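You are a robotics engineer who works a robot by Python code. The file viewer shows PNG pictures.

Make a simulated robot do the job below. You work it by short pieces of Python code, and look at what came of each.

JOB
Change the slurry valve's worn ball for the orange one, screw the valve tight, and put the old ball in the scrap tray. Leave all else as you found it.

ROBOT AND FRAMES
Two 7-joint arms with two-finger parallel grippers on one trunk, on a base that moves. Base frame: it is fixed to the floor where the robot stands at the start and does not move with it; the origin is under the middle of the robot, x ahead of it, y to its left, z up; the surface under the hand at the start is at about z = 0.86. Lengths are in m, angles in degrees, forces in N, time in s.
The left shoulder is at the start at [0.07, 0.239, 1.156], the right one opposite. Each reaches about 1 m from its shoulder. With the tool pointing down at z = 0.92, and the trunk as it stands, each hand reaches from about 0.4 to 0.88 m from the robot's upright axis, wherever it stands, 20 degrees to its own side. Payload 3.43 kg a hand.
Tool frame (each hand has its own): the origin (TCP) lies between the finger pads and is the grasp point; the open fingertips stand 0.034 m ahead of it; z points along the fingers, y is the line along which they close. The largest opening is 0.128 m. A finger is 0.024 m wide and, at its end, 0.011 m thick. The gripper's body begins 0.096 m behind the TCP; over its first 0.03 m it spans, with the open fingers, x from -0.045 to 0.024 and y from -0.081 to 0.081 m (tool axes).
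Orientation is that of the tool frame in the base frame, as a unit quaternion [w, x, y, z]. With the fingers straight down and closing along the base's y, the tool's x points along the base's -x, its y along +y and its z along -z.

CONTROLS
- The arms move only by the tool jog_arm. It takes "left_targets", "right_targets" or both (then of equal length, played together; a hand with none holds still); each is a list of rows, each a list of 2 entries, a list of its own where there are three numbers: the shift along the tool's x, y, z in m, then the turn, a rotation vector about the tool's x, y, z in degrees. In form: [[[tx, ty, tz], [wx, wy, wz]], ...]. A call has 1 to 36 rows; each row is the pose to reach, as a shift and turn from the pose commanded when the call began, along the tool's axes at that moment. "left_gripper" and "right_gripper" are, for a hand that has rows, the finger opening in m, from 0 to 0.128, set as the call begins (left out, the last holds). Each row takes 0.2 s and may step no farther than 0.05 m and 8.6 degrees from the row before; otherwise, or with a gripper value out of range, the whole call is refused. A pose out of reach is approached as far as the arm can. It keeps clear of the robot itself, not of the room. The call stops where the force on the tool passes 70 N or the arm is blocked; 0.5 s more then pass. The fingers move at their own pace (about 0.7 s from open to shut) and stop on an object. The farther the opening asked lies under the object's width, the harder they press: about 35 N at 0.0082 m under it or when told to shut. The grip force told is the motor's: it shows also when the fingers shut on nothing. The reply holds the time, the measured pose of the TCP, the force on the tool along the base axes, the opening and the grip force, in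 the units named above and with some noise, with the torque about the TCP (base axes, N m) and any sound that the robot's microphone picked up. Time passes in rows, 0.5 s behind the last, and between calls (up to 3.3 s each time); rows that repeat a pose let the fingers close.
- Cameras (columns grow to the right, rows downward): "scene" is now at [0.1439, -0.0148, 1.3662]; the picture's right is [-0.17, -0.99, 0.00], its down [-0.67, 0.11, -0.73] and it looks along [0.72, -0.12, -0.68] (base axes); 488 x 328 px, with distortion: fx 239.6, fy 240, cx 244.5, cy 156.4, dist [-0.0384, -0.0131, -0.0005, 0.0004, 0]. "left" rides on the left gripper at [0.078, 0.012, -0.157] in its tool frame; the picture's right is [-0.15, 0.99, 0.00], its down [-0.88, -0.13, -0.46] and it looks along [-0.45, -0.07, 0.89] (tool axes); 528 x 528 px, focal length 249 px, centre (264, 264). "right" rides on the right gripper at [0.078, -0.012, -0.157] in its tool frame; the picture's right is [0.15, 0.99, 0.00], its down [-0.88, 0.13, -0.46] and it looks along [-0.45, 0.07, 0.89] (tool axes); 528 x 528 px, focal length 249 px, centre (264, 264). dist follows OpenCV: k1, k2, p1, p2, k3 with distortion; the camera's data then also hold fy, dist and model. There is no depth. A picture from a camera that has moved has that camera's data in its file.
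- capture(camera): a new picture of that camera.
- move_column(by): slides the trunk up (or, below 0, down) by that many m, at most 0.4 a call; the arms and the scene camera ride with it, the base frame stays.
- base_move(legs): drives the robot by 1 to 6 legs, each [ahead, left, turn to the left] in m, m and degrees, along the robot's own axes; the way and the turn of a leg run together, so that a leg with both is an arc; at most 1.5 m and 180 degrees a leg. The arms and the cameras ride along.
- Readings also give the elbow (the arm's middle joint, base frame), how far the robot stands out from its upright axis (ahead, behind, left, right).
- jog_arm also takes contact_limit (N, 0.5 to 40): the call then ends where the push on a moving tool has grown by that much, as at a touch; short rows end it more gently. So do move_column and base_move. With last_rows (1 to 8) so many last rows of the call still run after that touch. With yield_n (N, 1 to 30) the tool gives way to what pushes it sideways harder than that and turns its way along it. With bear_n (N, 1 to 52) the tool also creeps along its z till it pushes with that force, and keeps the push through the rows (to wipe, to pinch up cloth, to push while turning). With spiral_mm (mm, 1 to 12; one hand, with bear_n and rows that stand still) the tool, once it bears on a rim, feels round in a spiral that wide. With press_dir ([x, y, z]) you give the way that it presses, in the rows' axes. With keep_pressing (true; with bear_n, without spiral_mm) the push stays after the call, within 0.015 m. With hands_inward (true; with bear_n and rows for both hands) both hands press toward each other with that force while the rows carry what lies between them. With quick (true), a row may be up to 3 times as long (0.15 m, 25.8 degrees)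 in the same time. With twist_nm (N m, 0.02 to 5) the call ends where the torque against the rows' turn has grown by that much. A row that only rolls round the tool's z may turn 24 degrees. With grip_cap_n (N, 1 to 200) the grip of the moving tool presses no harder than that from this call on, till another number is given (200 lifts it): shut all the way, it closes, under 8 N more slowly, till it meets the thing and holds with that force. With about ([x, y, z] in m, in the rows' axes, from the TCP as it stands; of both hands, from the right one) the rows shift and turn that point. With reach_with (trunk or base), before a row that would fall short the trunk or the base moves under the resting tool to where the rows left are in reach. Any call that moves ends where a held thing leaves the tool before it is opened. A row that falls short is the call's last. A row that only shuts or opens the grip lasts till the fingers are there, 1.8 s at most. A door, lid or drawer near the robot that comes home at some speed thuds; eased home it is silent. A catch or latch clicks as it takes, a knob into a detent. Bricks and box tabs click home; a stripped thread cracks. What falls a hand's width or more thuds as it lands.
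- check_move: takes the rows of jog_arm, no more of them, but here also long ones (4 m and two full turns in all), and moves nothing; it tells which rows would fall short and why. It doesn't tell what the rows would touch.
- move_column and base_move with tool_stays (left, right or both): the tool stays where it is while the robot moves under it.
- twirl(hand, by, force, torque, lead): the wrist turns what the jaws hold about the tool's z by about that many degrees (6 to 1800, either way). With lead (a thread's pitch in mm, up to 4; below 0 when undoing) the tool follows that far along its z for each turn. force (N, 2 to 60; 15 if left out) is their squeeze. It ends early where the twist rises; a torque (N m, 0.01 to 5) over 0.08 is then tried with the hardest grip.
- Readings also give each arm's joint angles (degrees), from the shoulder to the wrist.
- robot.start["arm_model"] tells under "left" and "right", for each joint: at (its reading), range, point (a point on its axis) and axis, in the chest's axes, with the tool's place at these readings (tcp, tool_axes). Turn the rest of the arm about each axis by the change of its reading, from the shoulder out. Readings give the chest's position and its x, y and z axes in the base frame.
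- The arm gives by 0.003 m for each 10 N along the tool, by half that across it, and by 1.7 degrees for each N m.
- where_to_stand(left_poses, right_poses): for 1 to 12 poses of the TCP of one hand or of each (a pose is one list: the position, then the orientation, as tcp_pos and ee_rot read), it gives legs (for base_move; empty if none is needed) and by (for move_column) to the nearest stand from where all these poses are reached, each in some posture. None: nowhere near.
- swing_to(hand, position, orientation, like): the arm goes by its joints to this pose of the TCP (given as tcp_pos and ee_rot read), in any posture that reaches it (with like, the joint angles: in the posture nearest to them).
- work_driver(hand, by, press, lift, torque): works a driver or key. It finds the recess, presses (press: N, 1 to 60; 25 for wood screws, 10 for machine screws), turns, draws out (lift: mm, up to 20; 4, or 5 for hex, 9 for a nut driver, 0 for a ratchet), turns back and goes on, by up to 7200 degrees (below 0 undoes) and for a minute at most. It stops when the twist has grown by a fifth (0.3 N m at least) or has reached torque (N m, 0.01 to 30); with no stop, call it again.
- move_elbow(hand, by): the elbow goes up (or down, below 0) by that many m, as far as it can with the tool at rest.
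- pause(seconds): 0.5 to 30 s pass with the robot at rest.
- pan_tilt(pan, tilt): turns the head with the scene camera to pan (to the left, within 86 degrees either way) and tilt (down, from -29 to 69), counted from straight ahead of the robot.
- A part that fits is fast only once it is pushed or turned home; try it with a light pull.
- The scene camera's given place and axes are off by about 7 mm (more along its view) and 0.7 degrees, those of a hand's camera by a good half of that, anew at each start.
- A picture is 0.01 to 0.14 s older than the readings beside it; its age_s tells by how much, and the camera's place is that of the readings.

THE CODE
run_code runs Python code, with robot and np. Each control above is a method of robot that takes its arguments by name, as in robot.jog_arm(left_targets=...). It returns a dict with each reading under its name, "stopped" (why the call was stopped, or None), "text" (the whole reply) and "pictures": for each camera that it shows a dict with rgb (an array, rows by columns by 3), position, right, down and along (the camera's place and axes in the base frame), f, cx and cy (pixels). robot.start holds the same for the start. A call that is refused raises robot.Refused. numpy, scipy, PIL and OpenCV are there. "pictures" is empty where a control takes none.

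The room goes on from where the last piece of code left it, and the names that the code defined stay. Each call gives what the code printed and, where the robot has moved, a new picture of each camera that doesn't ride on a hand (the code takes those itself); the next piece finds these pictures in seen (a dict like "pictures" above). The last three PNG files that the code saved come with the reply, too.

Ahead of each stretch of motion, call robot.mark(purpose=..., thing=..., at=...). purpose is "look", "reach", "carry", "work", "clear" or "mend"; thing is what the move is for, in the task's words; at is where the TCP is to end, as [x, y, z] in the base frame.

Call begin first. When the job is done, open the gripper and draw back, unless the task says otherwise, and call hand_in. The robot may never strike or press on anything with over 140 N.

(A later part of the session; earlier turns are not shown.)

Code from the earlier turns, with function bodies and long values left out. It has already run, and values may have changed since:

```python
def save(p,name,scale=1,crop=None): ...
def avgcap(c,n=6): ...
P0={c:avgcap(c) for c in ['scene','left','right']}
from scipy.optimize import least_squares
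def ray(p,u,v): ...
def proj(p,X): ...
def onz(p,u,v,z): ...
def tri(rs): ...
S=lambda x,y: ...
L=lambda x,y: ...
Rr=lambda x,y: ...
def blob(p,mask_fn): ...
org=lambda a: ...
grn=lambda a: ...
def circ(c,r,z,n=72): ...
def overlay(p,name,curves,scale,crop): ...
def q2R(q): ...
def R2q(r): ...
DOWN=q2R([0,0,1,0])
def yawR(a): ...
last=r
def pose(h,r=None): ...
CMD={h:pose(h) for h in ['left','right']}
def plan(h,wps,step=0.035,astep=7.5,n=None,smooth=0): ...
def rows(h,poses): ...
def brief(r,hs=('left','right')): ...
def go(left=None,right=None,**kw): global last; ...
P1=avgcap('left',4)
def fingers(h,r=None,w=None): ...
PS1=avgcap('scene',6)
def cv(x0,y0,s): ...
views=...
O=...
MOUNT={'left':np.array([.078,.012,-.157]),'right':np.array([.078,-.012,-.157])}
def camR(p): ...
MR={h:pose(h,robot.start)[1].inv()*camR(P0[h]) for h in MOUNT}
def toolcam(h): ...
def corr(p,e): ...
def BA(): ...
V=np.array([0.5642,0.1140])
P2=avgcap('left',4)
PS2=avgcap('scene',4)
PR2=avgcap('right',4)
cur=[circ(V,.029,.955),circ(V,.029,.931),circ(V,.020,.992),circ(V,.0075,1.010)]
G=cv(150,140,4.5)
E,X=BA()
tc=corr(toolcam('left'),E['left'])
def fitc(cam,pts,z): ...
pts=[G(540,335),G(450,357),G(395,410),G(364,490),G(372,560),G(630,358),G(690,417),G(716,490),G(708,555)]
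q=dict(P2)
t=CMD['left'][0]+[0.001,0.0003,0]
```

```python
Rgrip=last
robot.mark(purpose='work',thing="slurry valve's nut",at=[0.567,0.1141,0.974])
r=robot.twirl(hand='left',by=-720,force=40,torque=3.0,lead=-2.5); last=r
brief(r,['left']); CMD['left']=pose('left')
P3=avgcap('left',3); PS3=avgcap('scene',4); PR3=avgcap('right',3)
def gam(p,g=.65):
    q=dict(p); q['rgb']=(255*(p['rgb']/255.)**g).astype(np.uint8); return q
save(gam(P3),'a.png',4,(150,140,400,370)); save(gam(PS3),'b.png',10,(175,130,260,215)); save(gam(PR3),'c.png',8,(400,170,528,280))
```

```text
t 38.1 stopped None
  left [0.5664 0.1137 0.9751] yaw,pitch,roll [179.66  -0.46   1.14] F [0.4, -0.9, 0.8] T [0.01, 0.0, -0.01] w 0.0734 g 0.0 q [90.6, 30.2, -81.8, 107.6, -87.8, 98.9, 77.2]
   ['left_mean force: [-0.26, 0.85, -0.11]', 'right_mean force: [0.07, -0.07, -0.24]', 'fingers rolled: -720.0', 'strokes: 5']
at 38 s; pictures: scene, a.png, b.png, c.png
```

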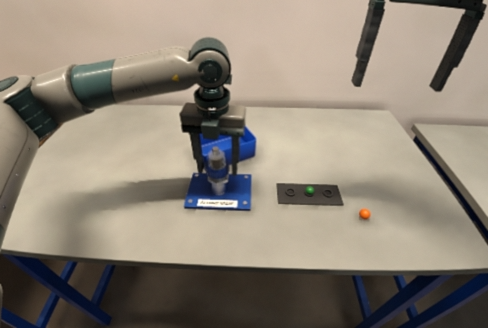

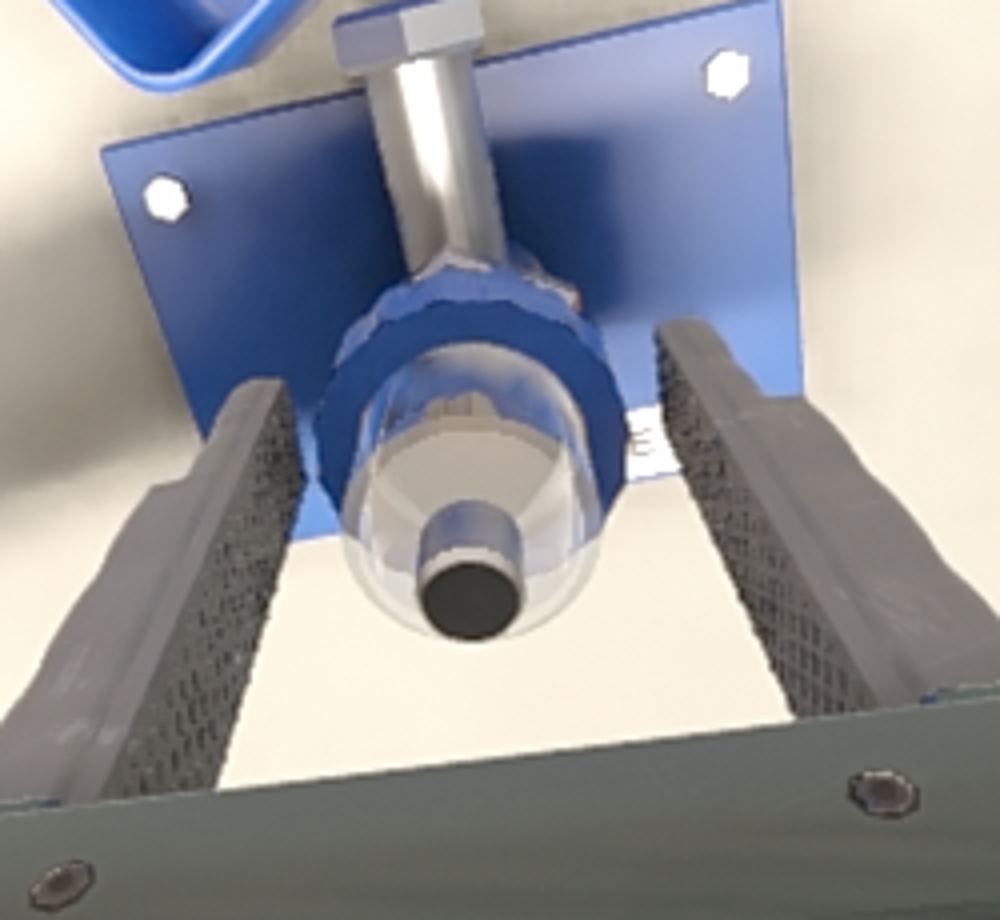

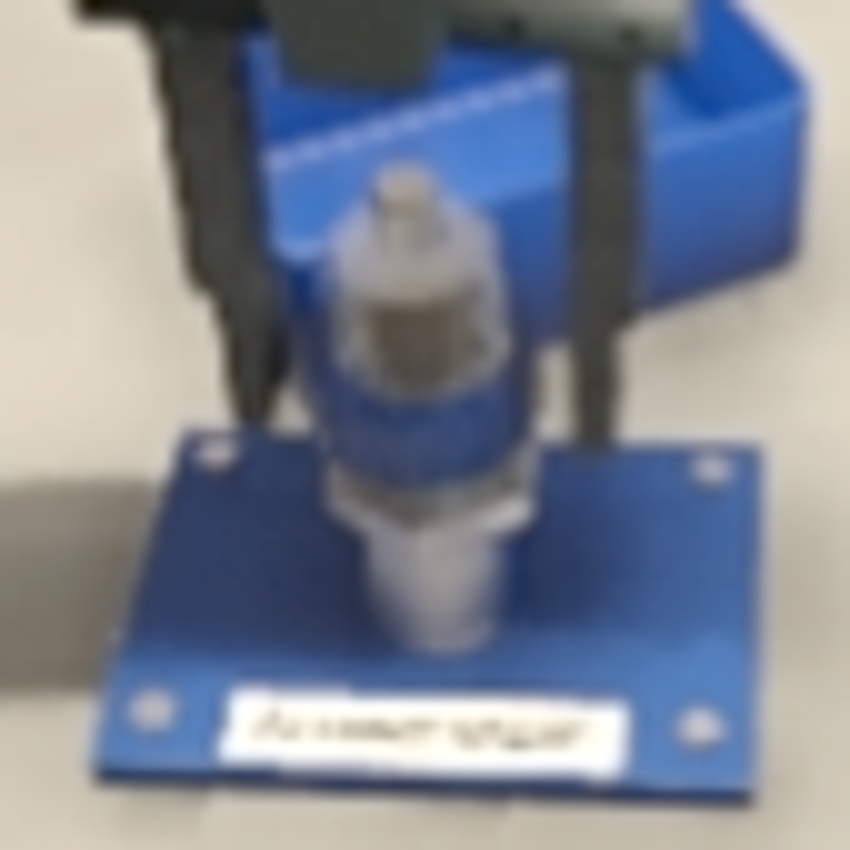

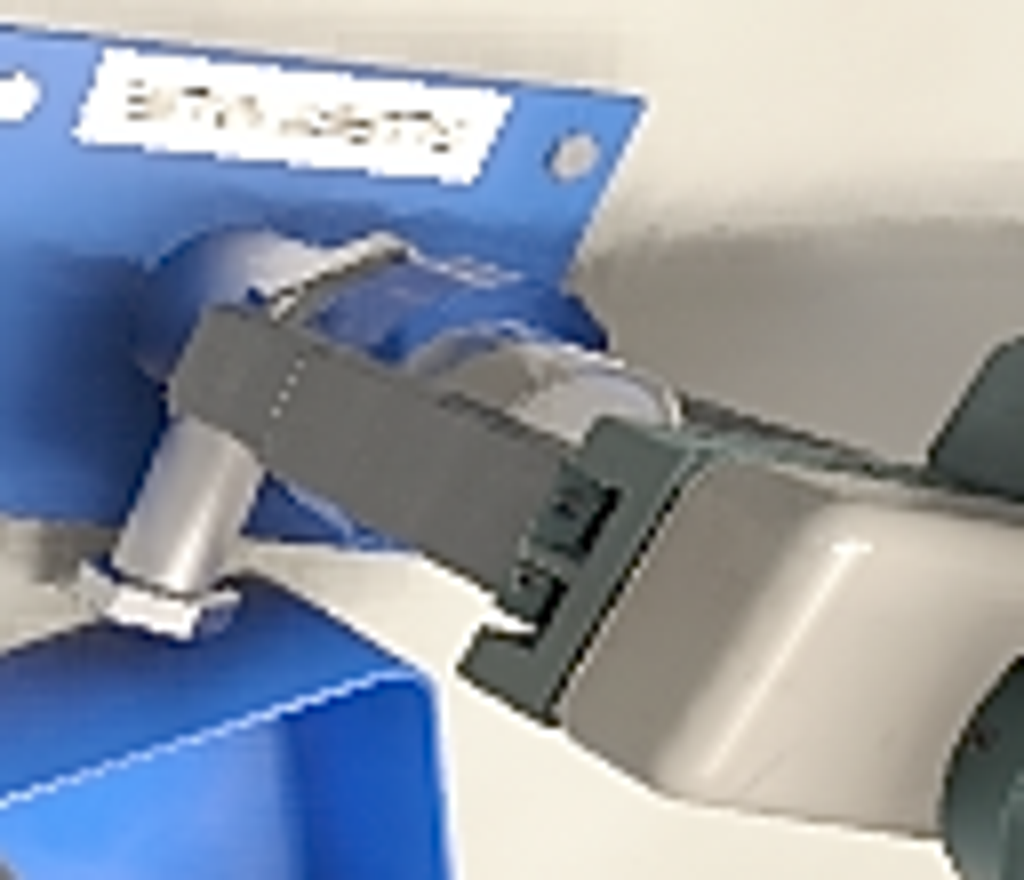

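```python
R3=last
G3=cv(150,140,4)
views['l3']=('left',P3)
O['boltFR']['l3']=G3(727,73);O['boltFL']['l3']=G3(167,198);O['top']['l3']=G3(471,599)
E,X=BA()
print(pose('left')[1].inv().apply(P3['position']-pose('left')[0]))
def camtcp(p,h):
    rr=camR(p)*MR[h].inv(); return p['position']-rr.apply(MOUNT[h]),rr
for p in (P0['left'],P1,P2,P3):
    a,b=camtcp(p,'left'); print(a,(b*DOWN.inv()).as_euler('zyx',degrees=True))
tc=corr(toolcam('left'),E['left'])
pts3=[G3(x,y) for x,y in [(440,299),(500,301),(380,326),(335,372),(316,430),(325,495),(560,324),(607,370),(629,430),(620,495)]]
for z in (.011,.014,.017): print('nut',z,fitc(tc,pts,z),fitc(tc,pts3,z))
for z in (.953,.956,.959,.962,.965): print('nut',z,fitc(corr(P2,E['left']),pts,z),fitc(corr(P3,E['left']),pts3,z))
for z in (1.008,1.011,1.014): print('top',onz(corr(P2,E['left']),*O['top']['l2'],z),onz(corr(P3,E['left']),*O['top']['l3'],z))
im=np.concatenate([gam(PS1)['rgb'][140:200,195:240],gam(PS2)['rgb'][140:200,195:240],gam(PS3)['rgb'][140:200,195:240]],1)
save(dict(rgb=im),'b.png',11)
```

```text
rms 0.8788644404835516
scene [-0.002  -0.0008  0.0067] [ 0.4934 -0.0149 -0.2228]
left [-0.0031  0.0024  0.002 ] [ 0.1594 -0.2653  0.2058]
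right [0.002  0.0058 0.0031] [ 0.3586 -0.0985 -0.5094]
[ 0.0112  0.0337  0.0016 -0.0003  0.02   -0.1025  0.0307  0.0558]
boltNL [0.5169 0.1818 0.875 ] [0.0005 0.0004 0.0018]
boltNR [0.5241 0.0428 0.8752] [0.0004 0.0004 0.0017]
boltFL [0.6066 0.1869 0.8748] [0.0004 0.0004 0.0019]
boltFR [0.6138 0.0474 0.8744] [0.0004 0.0004 0.0017]
top [0.5654 0.1147 1.0129] [0.0002 0.0002 0.0014]
ball [0.5654 0.115  0.9663] [0.0005 0.0004 0.0017]
nuttop [0.564  0.1148 0.9571] [0.0008 0.0004 0.0017]
orange [ 0.517  -0.2533  0.8735] [0.0009 0.0008 0.0021]
green [ 0.577  -0.1247  0.8781] [0.0007 0.0006 0.0018]
matNL [ 0.5381 -0.0425  0.8634] [0.0005 0.0005 0.0017]
matFL [ 0.6056 -0.0385  0.8652] [0.0007 0.0005 0.0018]
matNR [ 0.5471 -0.2108  0.8635] [0.0007 0.0008 0.0019]
matFR [ 0.6156 -0.207   0.8639] [0.0008 0.0008 0.0018]
[ 0.0769  0.011  -0.1552]
[0.6053 0.2215 1.1605] [ 0.1146  0.1146 -0.0001]
[0.5618 0.1175 1.0557] [0.1831 0.3109 0.014 ]
[0.5653 0.1142 0.9683] [ 0.232  -0.1514  0.1683]
[0.5654 0.1142 0.9733] [179.8811  -0.5059   1.0694]
nut 0.011 (array([-0.0011,  0.0006,  0.0292]), np.float64(0.0004767723932156999)) (array([-0.0006, -0.0007,  0.0291]), np.float64(0.00047393648324143417))
nut 0.014 (array([-0.0025,  0.0004,  0.0297]), np.float64(0.0004853180346952382)) (array([-0.002 , -0.0009,  0.0296]), np.float64(0.0004824312931765336))
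nut 0.017 (array([-0.0039,  0.0003,  0.0302]), np.float64(0.000493863676188068)) (array([-0.0034, -0.0011,  0.0301]), np.float64(0.0004909261031312874))
nut 0.953 (array([0.5684, 0.1146, 0.0299]), np.float64(0.0005095726625277373)) (array([0.5607, 0.1159, 0.0306]), np.float64(0.000444501332721222))
nut 0.956 (array([0.567 , 0.1147, 0.0294]), np.float64(0.0005006573142761102)) (array([0.5621, 0.1157, 0.0301]), np.float64(0.0004369724038552347))
nut 0.959 (array([0.5656, 0.1149, 0.0289]), np.float64(0.000491741966007278)) (array([0.5634, 0.1155, 0.0296]), np.float64(0.0004294434750449806))
nut 0.962 (array([0.5642, 0.115 , 0.0283]), np.float64(0.0004828266177061141)) (array([0.5647, 0.1152, 0.0291]), np.float64(0.0004219145461951436))
nut 0.965 (array([0.5629, 0.1151, 0.0278]), np.float64(0.00047391126946519715)) (array([0.5661, 0.115 , 0.0286]), np.float64(0.0004143856173889314))
top [0.5688 0.1144 1.008 ] [0.5623 0.1153 1.008 ]
top [0.5668 0.1146 1.011 ] [0.5642 0.115  1.011 ]
top [0.5647 0.1148 1.014 ] [0.5661 0.1147 1.014 ]
at 38 s; pictures: b.png
```

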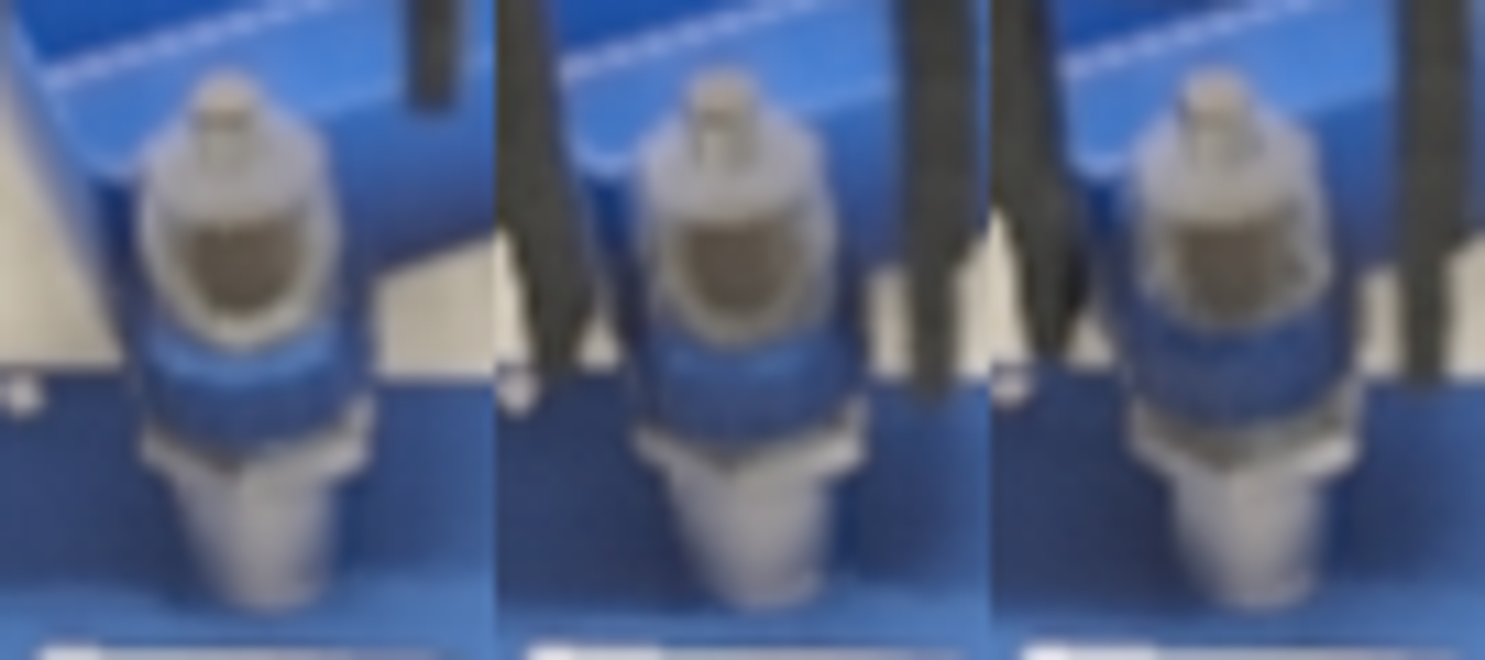

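```python
V=np.array([0.5654,0.1149])
robot.mark(purpose='work',thing="slurry valve's nut",at=[0.5665,0.1145,0.979])
p0=np.array([0.5665,0.1145,0.9765])
ang=[172,155,133,110,87,64,41,20,6,0]
r=go(left=[(p0,yawR(a)) for a in ang])
r=robot.twirl(hand='left',by=-900,force=30,torque=3.0,lead=-2.5); last=r
brief(r,['left']); CMD['left']=pose('left')
P4=avgcap('left',3); PS4=avgcap('scene',4); PR4=avgcap('right',3)
print(camtcp(P4,'left')[0])
save(gam(P4),'a.png',4,(150,140,400,370)); save(gam(PS4),'b.png',10,(175,130,260,215)); save(gam(PR4),'c.png',8,(400,170,528,280))
```

```text
t 40.6 stopped None
  left [0.5669 0.1138 0.9758] yaw,pitch,roll [ 0.11  0.11 -0.11] F [0.3, -0.6, -0.4] T [0.01, -0.03, -0.01] w 0.0734 g 0.0 q [88.3, 30.5, -78.4, 107.4, -88.3, 100.5, -103.1]
   ["left joints allow a turn about the tool's z of: [60.0, -270.0]"]
t 55.5 stopped it has come off its thread and is still held
  left [0.5657 0.1123 0.9825] yaw,pitch,roll [-110.11   -0.03    0.16] F [0.2, -0.3, 0.2] T [-0.01, -0.01, -0.01] w 0.0584 g 27.7 q [89.4, 30.4, -78.8, 107.4, -87.6, 100.6, 146.9]
   ['fingers rolled: -430.0', 'strokes: 3', 'stopped: it has come off its thread and is still held']
[0.5657 0.1145 0.9817]
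at 55 s; pictures: scene, a.png, b.png, c.png
```

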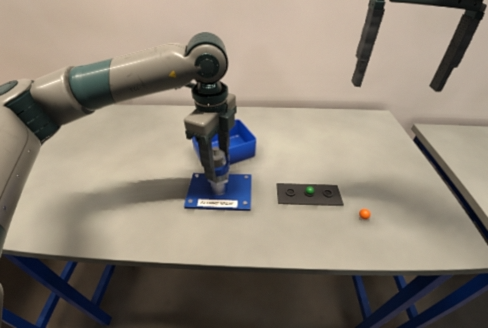

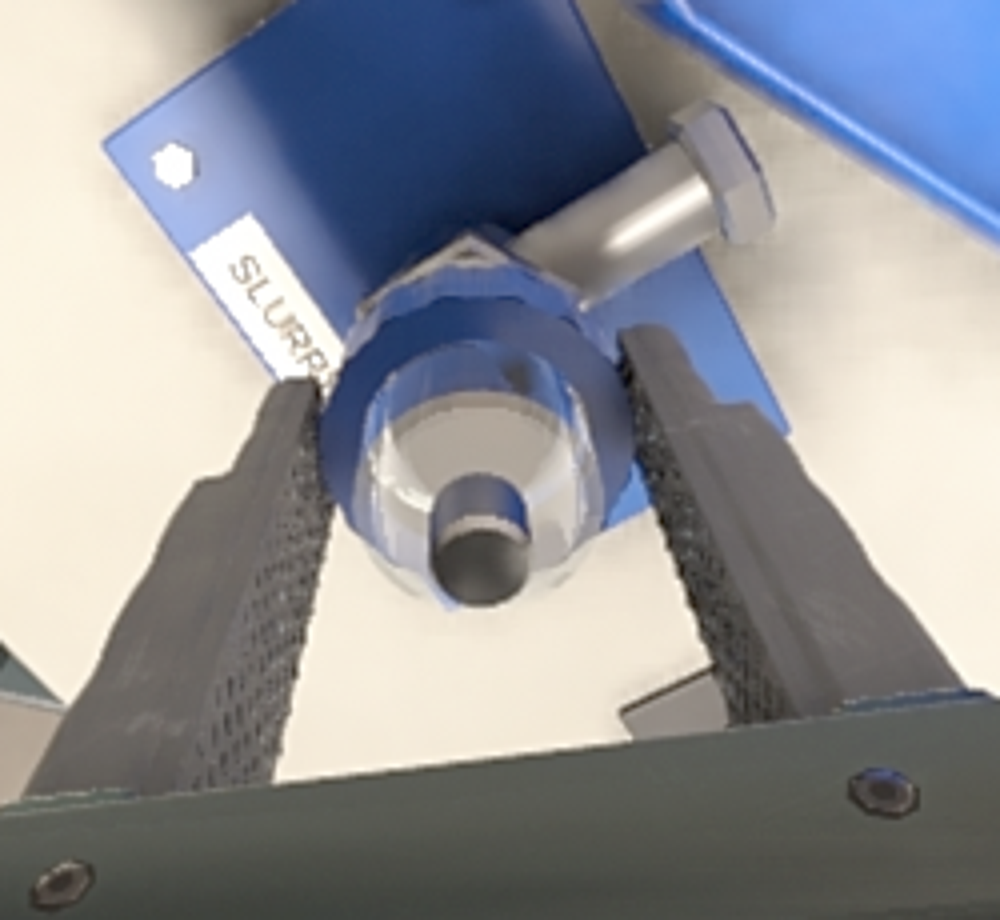

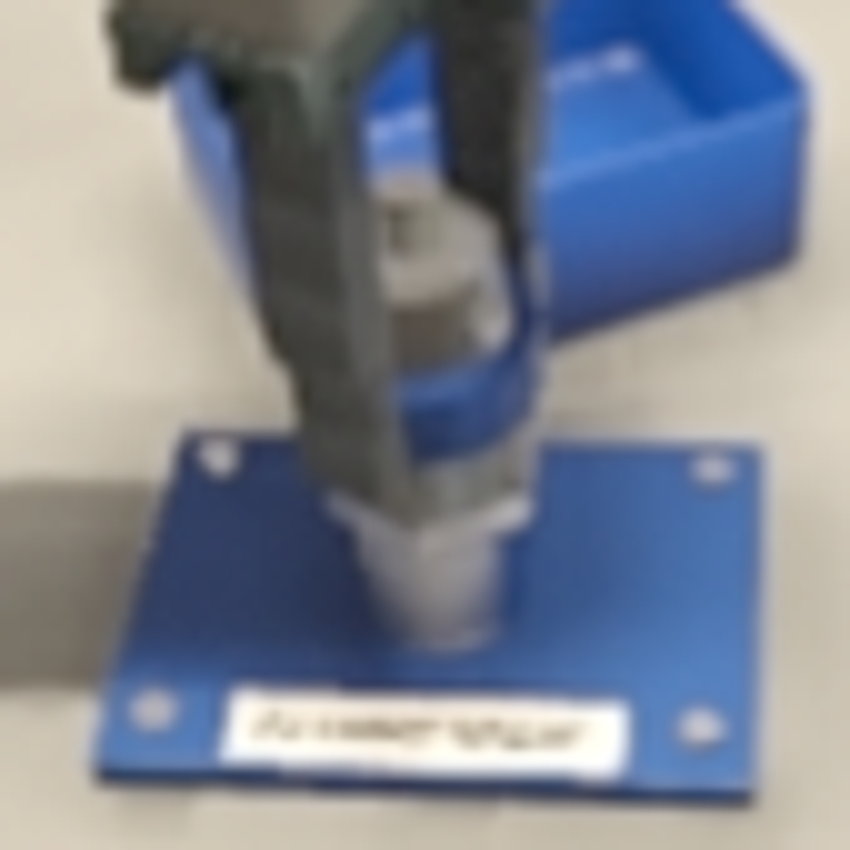

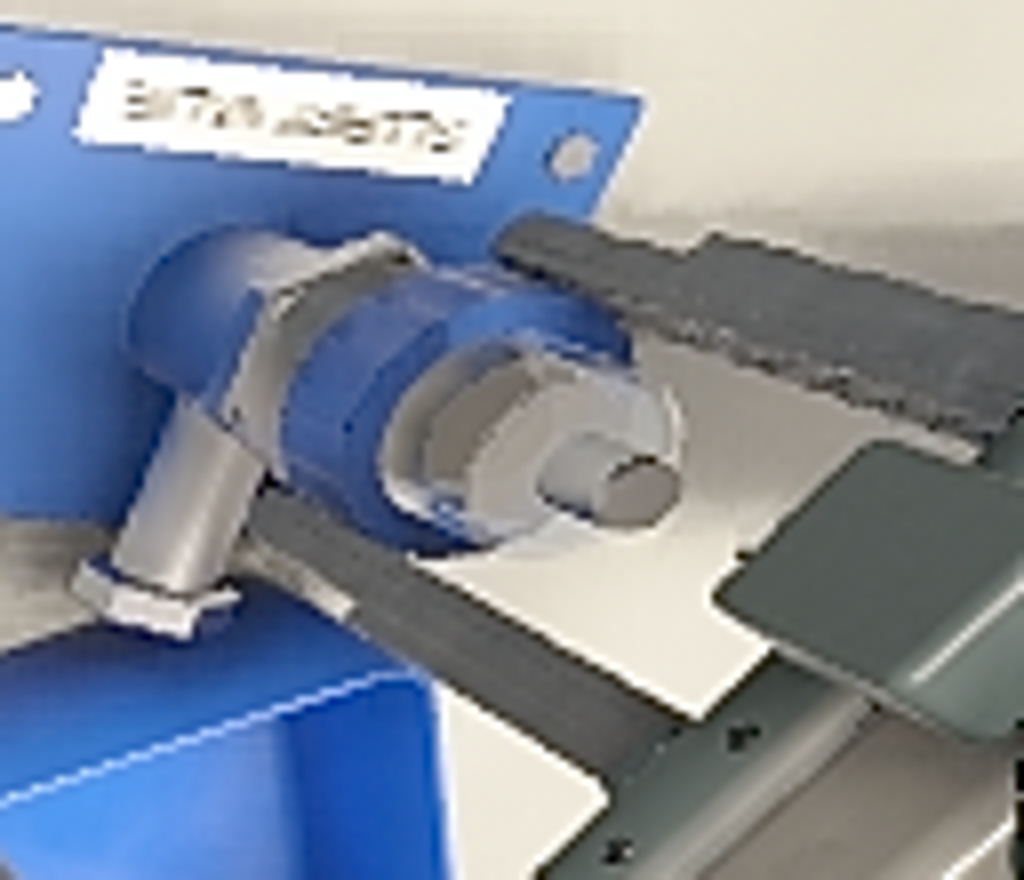

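```python
R4=last; NUT_OFF=(pose('left')[0].copy(),pose('left')[1]); NUT_OFF_CAM=camtcp(P4,'left')
CMD['left']=(NUT_OFF[0].copy(),yawR(-110.1))
robot.mark(purpose='carry',thing="slurry valve's nut",at=[0.54,0.36,1.07])
r=go(left=plan('left',[(NUT_OFF[0]+[0,0,0.03],None)],step=0.008),contact_limit=10)
P5=avgcap('left',3); PS5=avgcap('scene',4); PR5=avgcap('right',3)
print(camtcp(P5,'left')[0])
save(gam(P5),'a.png',4,(150,140,400,370)); save(gam(PS5),'b.png',10,(175,130,260,215)); save(gam(PR5),'c.png',8,(400,170,528,280))
```

```text
t 57.3 stopped None
  left [0.5663 0.1123 1.012 ] yaw,pitch,roll [-110.11   -0.03    0.16] F [0.0, -0.7, -0.2] T [-0.01, -0.02, -0.01] w 0.0582 g 34.5 q [95.0, 30.4, -81.2, 106.4, -82.9, 99.6, 146.7]
   ["left joints allow a turn about the tool's z of: [310.0, -20.0]"]
[0.5652 0.1139 1.0114]
at 57 s; pictures: scene, a.png, b.png, c.png
```

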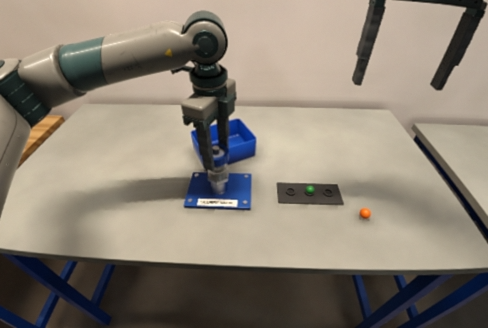

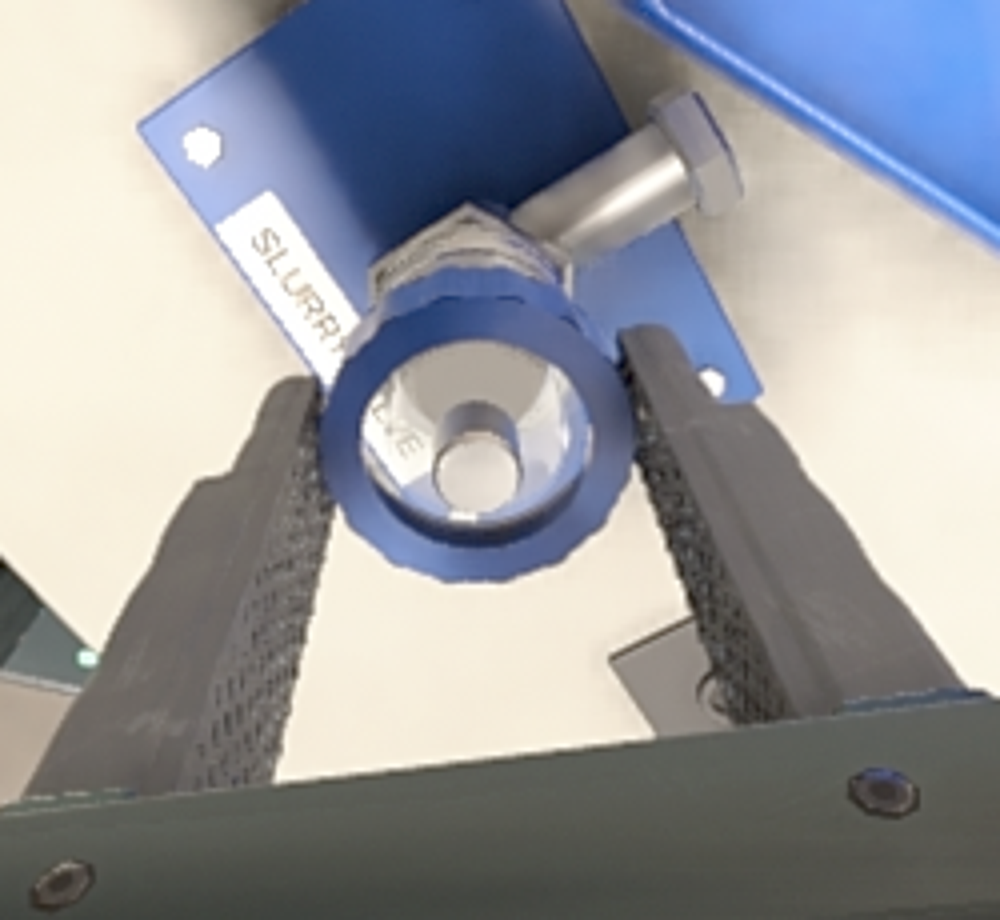

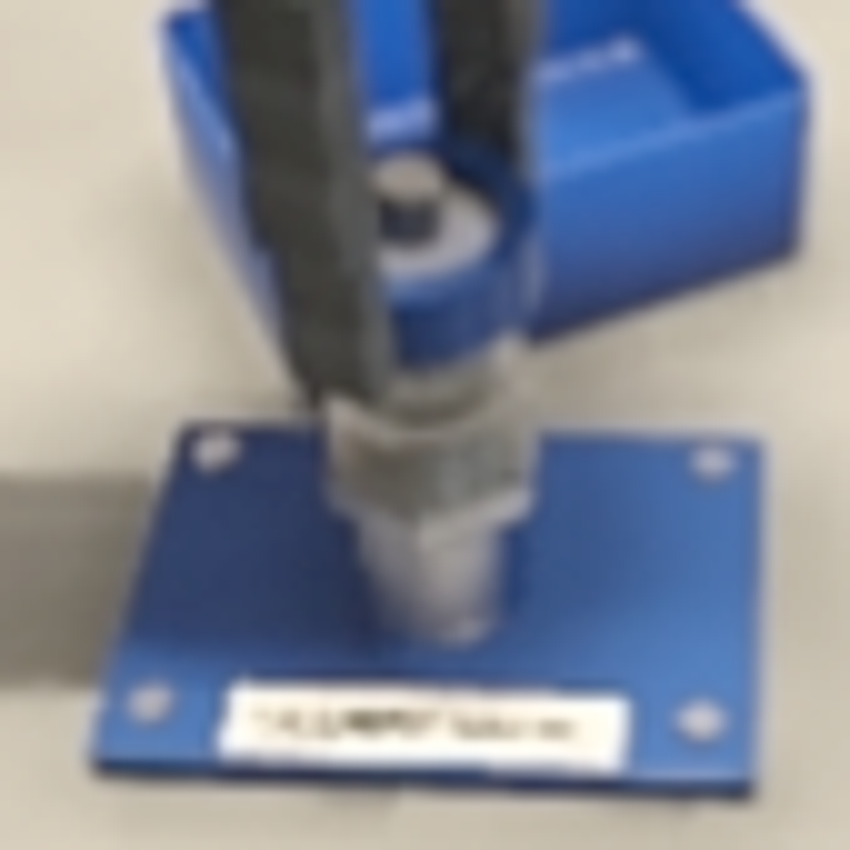

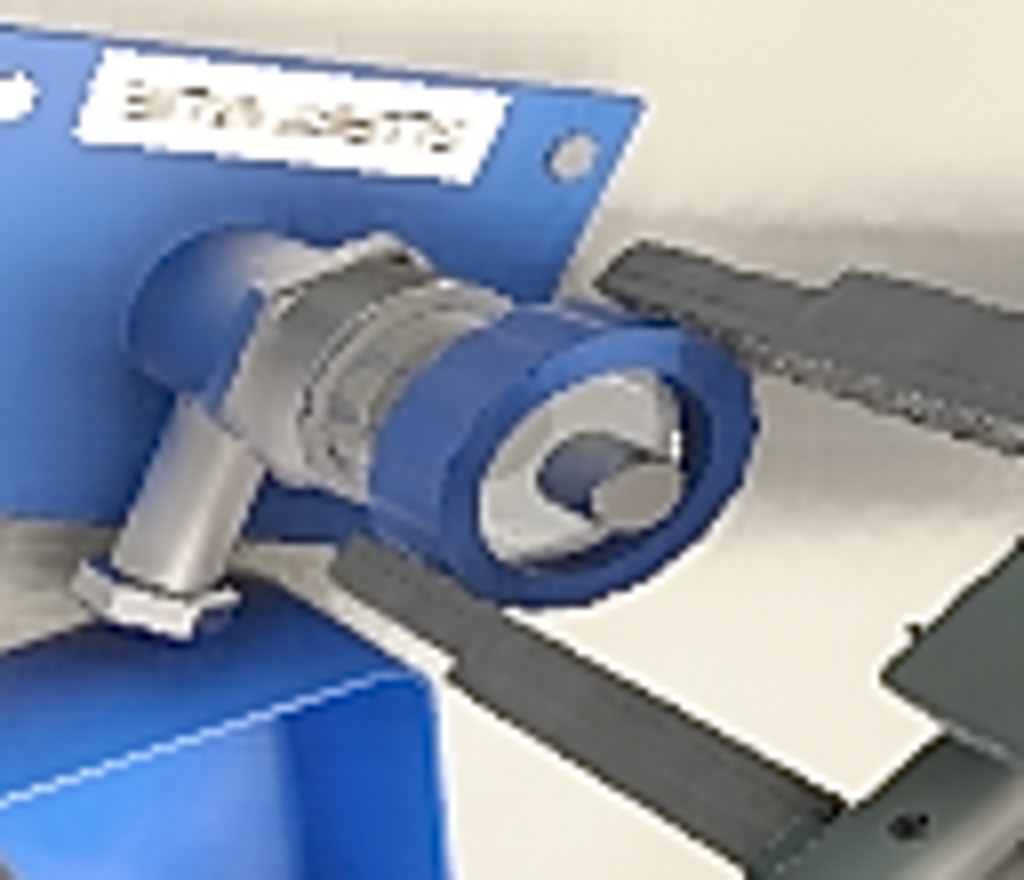

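```python
R5=last
p0=CMD['left'][0]
pl=plan('left',[([p0[0],p0[1],1.08],None),([0.55,0.38,1.08],None)],step=0.03,smooth=.6)
print(robot.check_move(left_targets=rows('left',pl))['text'])
robot.mark(purpose='carry',thing="slurry valve's nut",at=[0.55,0.38,1.08])
r=go(left=pl)
P6=avgcap('left',3); PS6=avgcap('scene',6); PR6=avgcap('right',6)
save(P6,'a.png',2); save(PS6,'b.png',12,(180,135,255,215)); save(PR6,'c.png',12,(405,180,495,260))
```

```text
every row is in reach
t 61.3 stopped None
  left [0.5528 0.3802 1.0811] yaw,pitch,roll [-110.11   -0.03    0.16] F [-0.1, -0.5, 0.4] T [-0.02, 0.02, 0.01] w 0.0582 g 35.1 q [105.8, 59.8, -85.5, 104.8, -77.6, 105.3, 116.7]
   ["left joints allow a turn about the tool's z of: [290.0, -50.0]"]
at 61 s; pictures: scene, a.png, b.png, c.png
```

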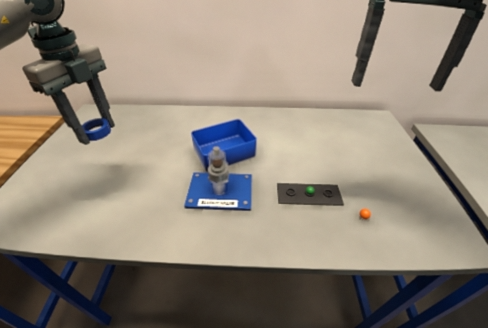

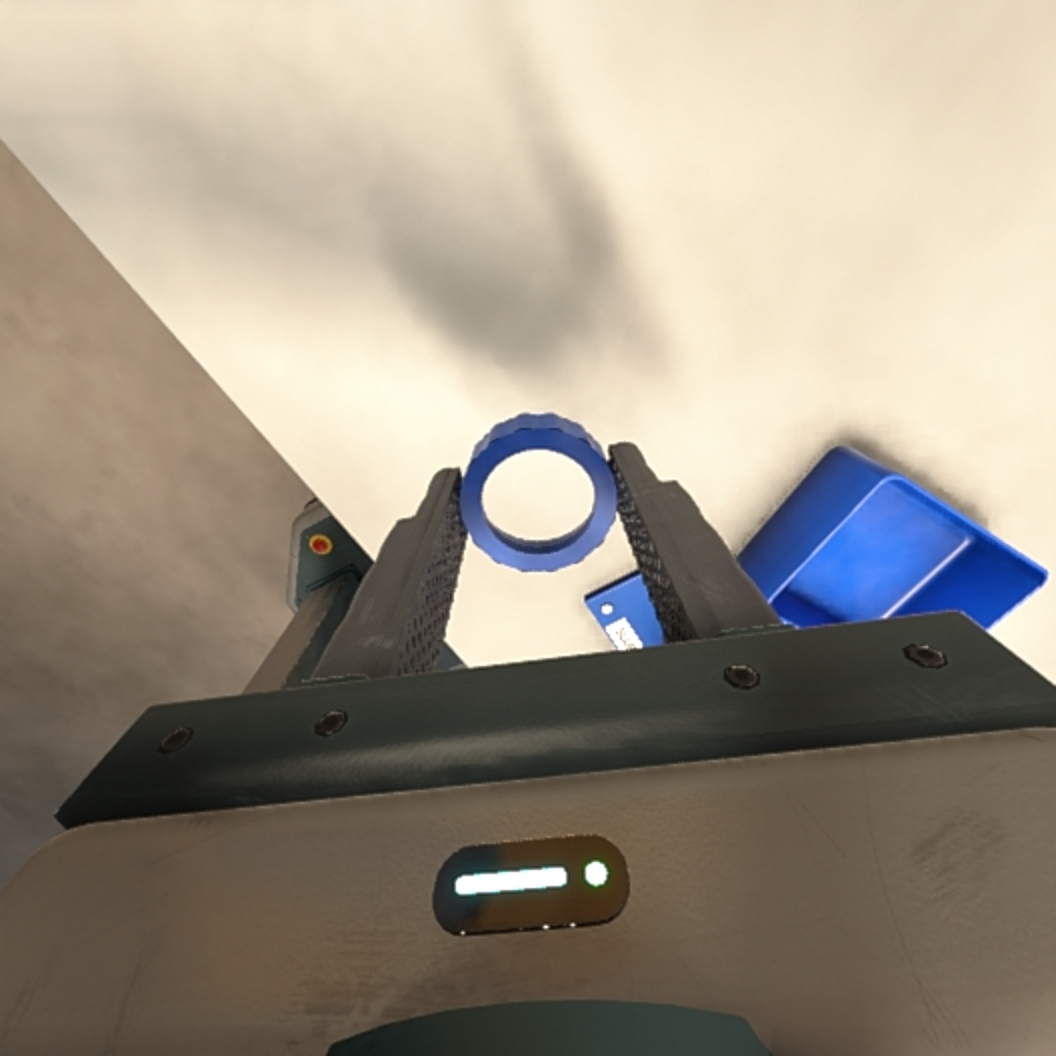

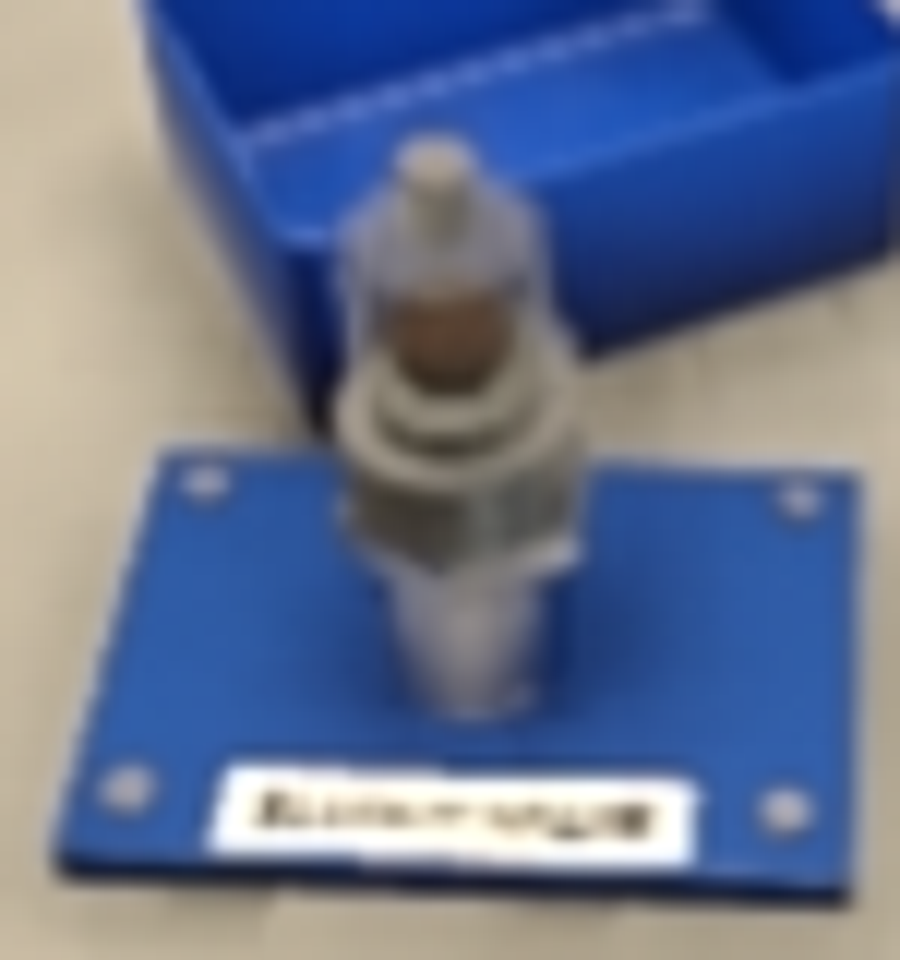

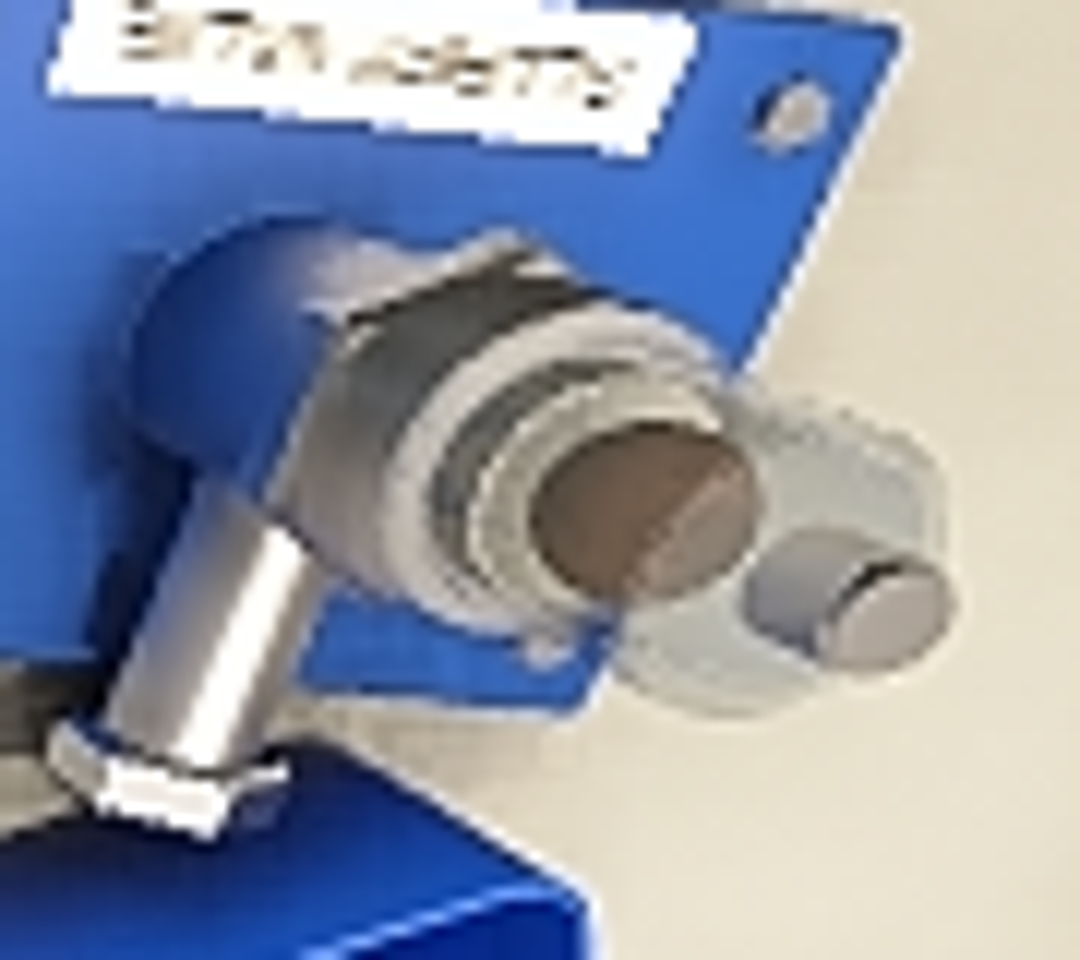

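```python
R6=last
cur=[circ(V,.025,.951),circ(V,.0165,.951),circ(V,.0165,.959),circ(V,.020,.994),circ(V,.007,1.013)]
overlay(corr(PR6,E['right']),'c.png',cur,12,(405,180,495,260))
CMD['right']=(pose('right')[0],yawR(0))
pl=plan('right',[([V[0],V[1]-0.02,1.095],yawR(0)),([V[0],V[1],1.065],None)],step=0.035,smooth=.8)
print(robot.check_move(right_targets=rows('right',pl+[(np.array([V[0],V[1],0.99]),yawR(0)),(np.array([V[0],V[1],1.05]),yawR(0)),(np.array([.725,.115,1.02]),yawR(0)),(np.array([.725,.115,.905]),yawR(0))]))['text'])
robot.mark(purpose='reach',thing="slurry valve's clear dome",at=[V[0],V[1],1.003])
r=go(right=pl,right_gripper=0.062)
R7=last
PR7=avgcap('right',4)
print(camtcp(PR7,'right')[0])
overlay(corr(PR7,E['right']),'a.png',cur,5,(150,120,400,320))
```

```text
every row is in reach
t 65.6 stopped None
  right [0.5639 0.1132 1.0669] yaw,pitch,roll [ 0.    0.23 -0.11] F [0.5, -0.4, -0.4] T [0.01, 0.02, -0.01] w 0.0622 g 0.1 q [110.6, 1.2, -95.2, 82.8, -69.0, 88.1, -99.7]
   ["right joints allow a turn about the tool's z of: [280.0, -70.0]"]
[0.5639 0.1147 1.065 ]
at 66 s; pictures: scene, c.png, a.png
```

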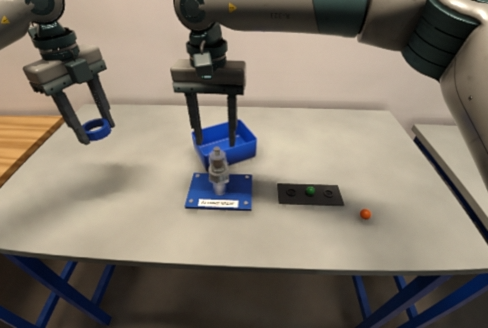

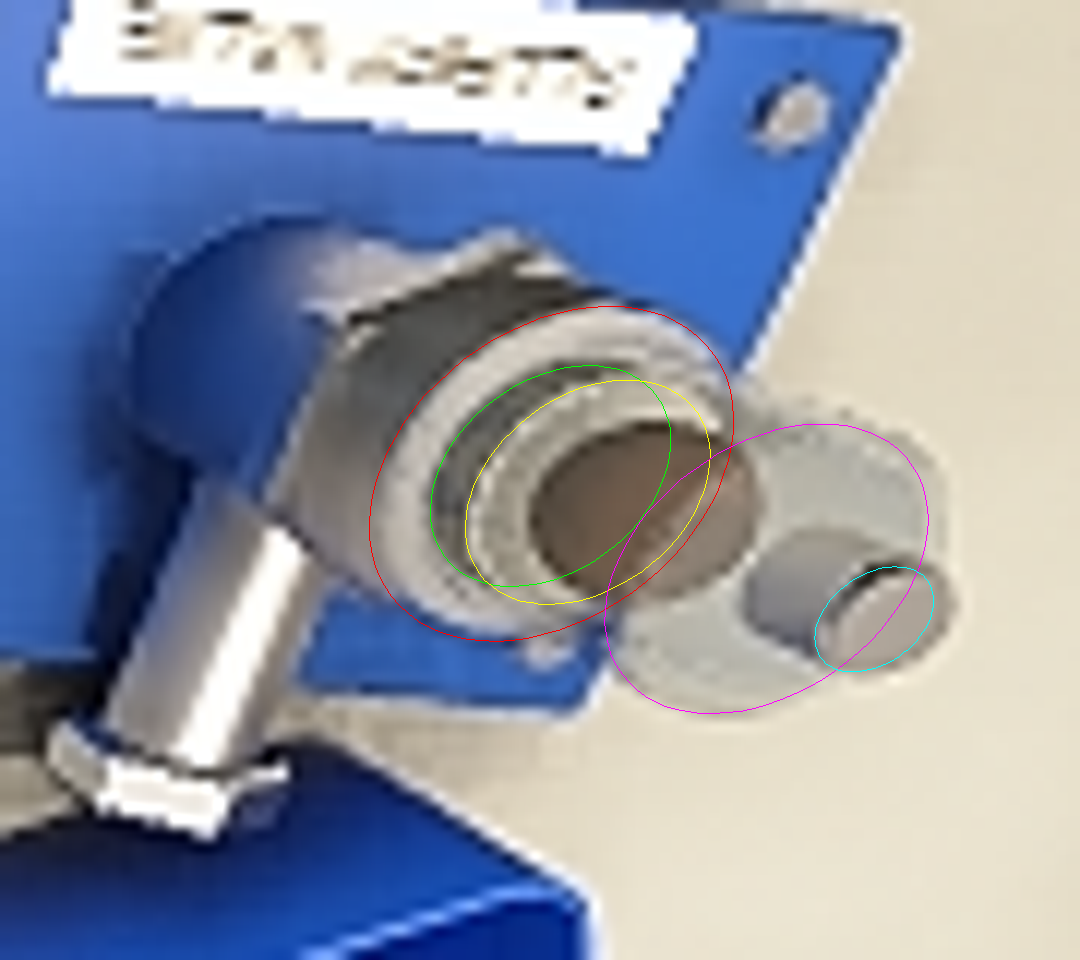

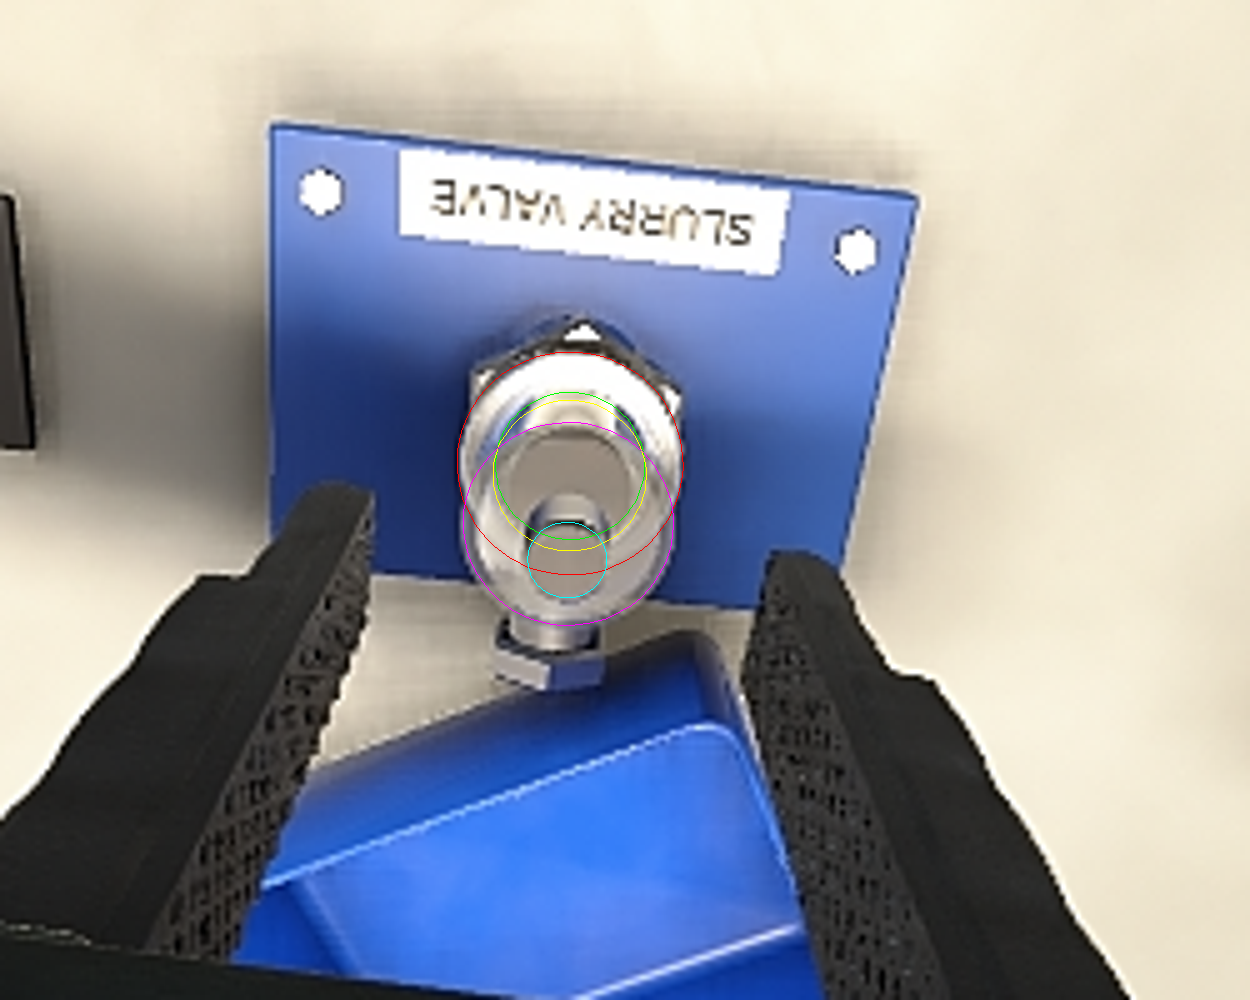

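```python
G7=cv(150,120,5)
views['r7']=('right',PR7)
O['boltNR']['r7']=G7(320,191);O['boltNL']['r7']=G7(856,250);O['top']['r7']=G7(567,562)
r=go(right=plan('right',[([V[0],V[1],0.999],None)],step=0.025),grip_cap_n=15)
PR8=avgcap('right',3); R8=last
c8=camtcp(PR8,'right'); print(c8[0],(c8[1]*DOWN.inv()).as_euler('zyx',degrees=True))
overlay(corr(gam(PR8),E['right']),'a.png',cur,5,(140,130,400,350))
```

```text
t 67.1 stopped None
  right [0.5624 0.1127 1.0005] yaw,pitch,roll [ 0.    0.34 -0.23] F [-0.3, 0.2, -0.4] T [0.0, 0.01, -0.04] w 0.0622 g 0.0 q [105.7, 1.3, -98.1, 86.0, -73.7, 83.7, -97.4]
   ["right joints allow a turn about the tool's z of: [300.0, -70.0]"]
[0.5629 0.1148 0.9992] [ 0.1066  0.4056 -0.0901]
at 67 s; pictures: scene, a.png
```

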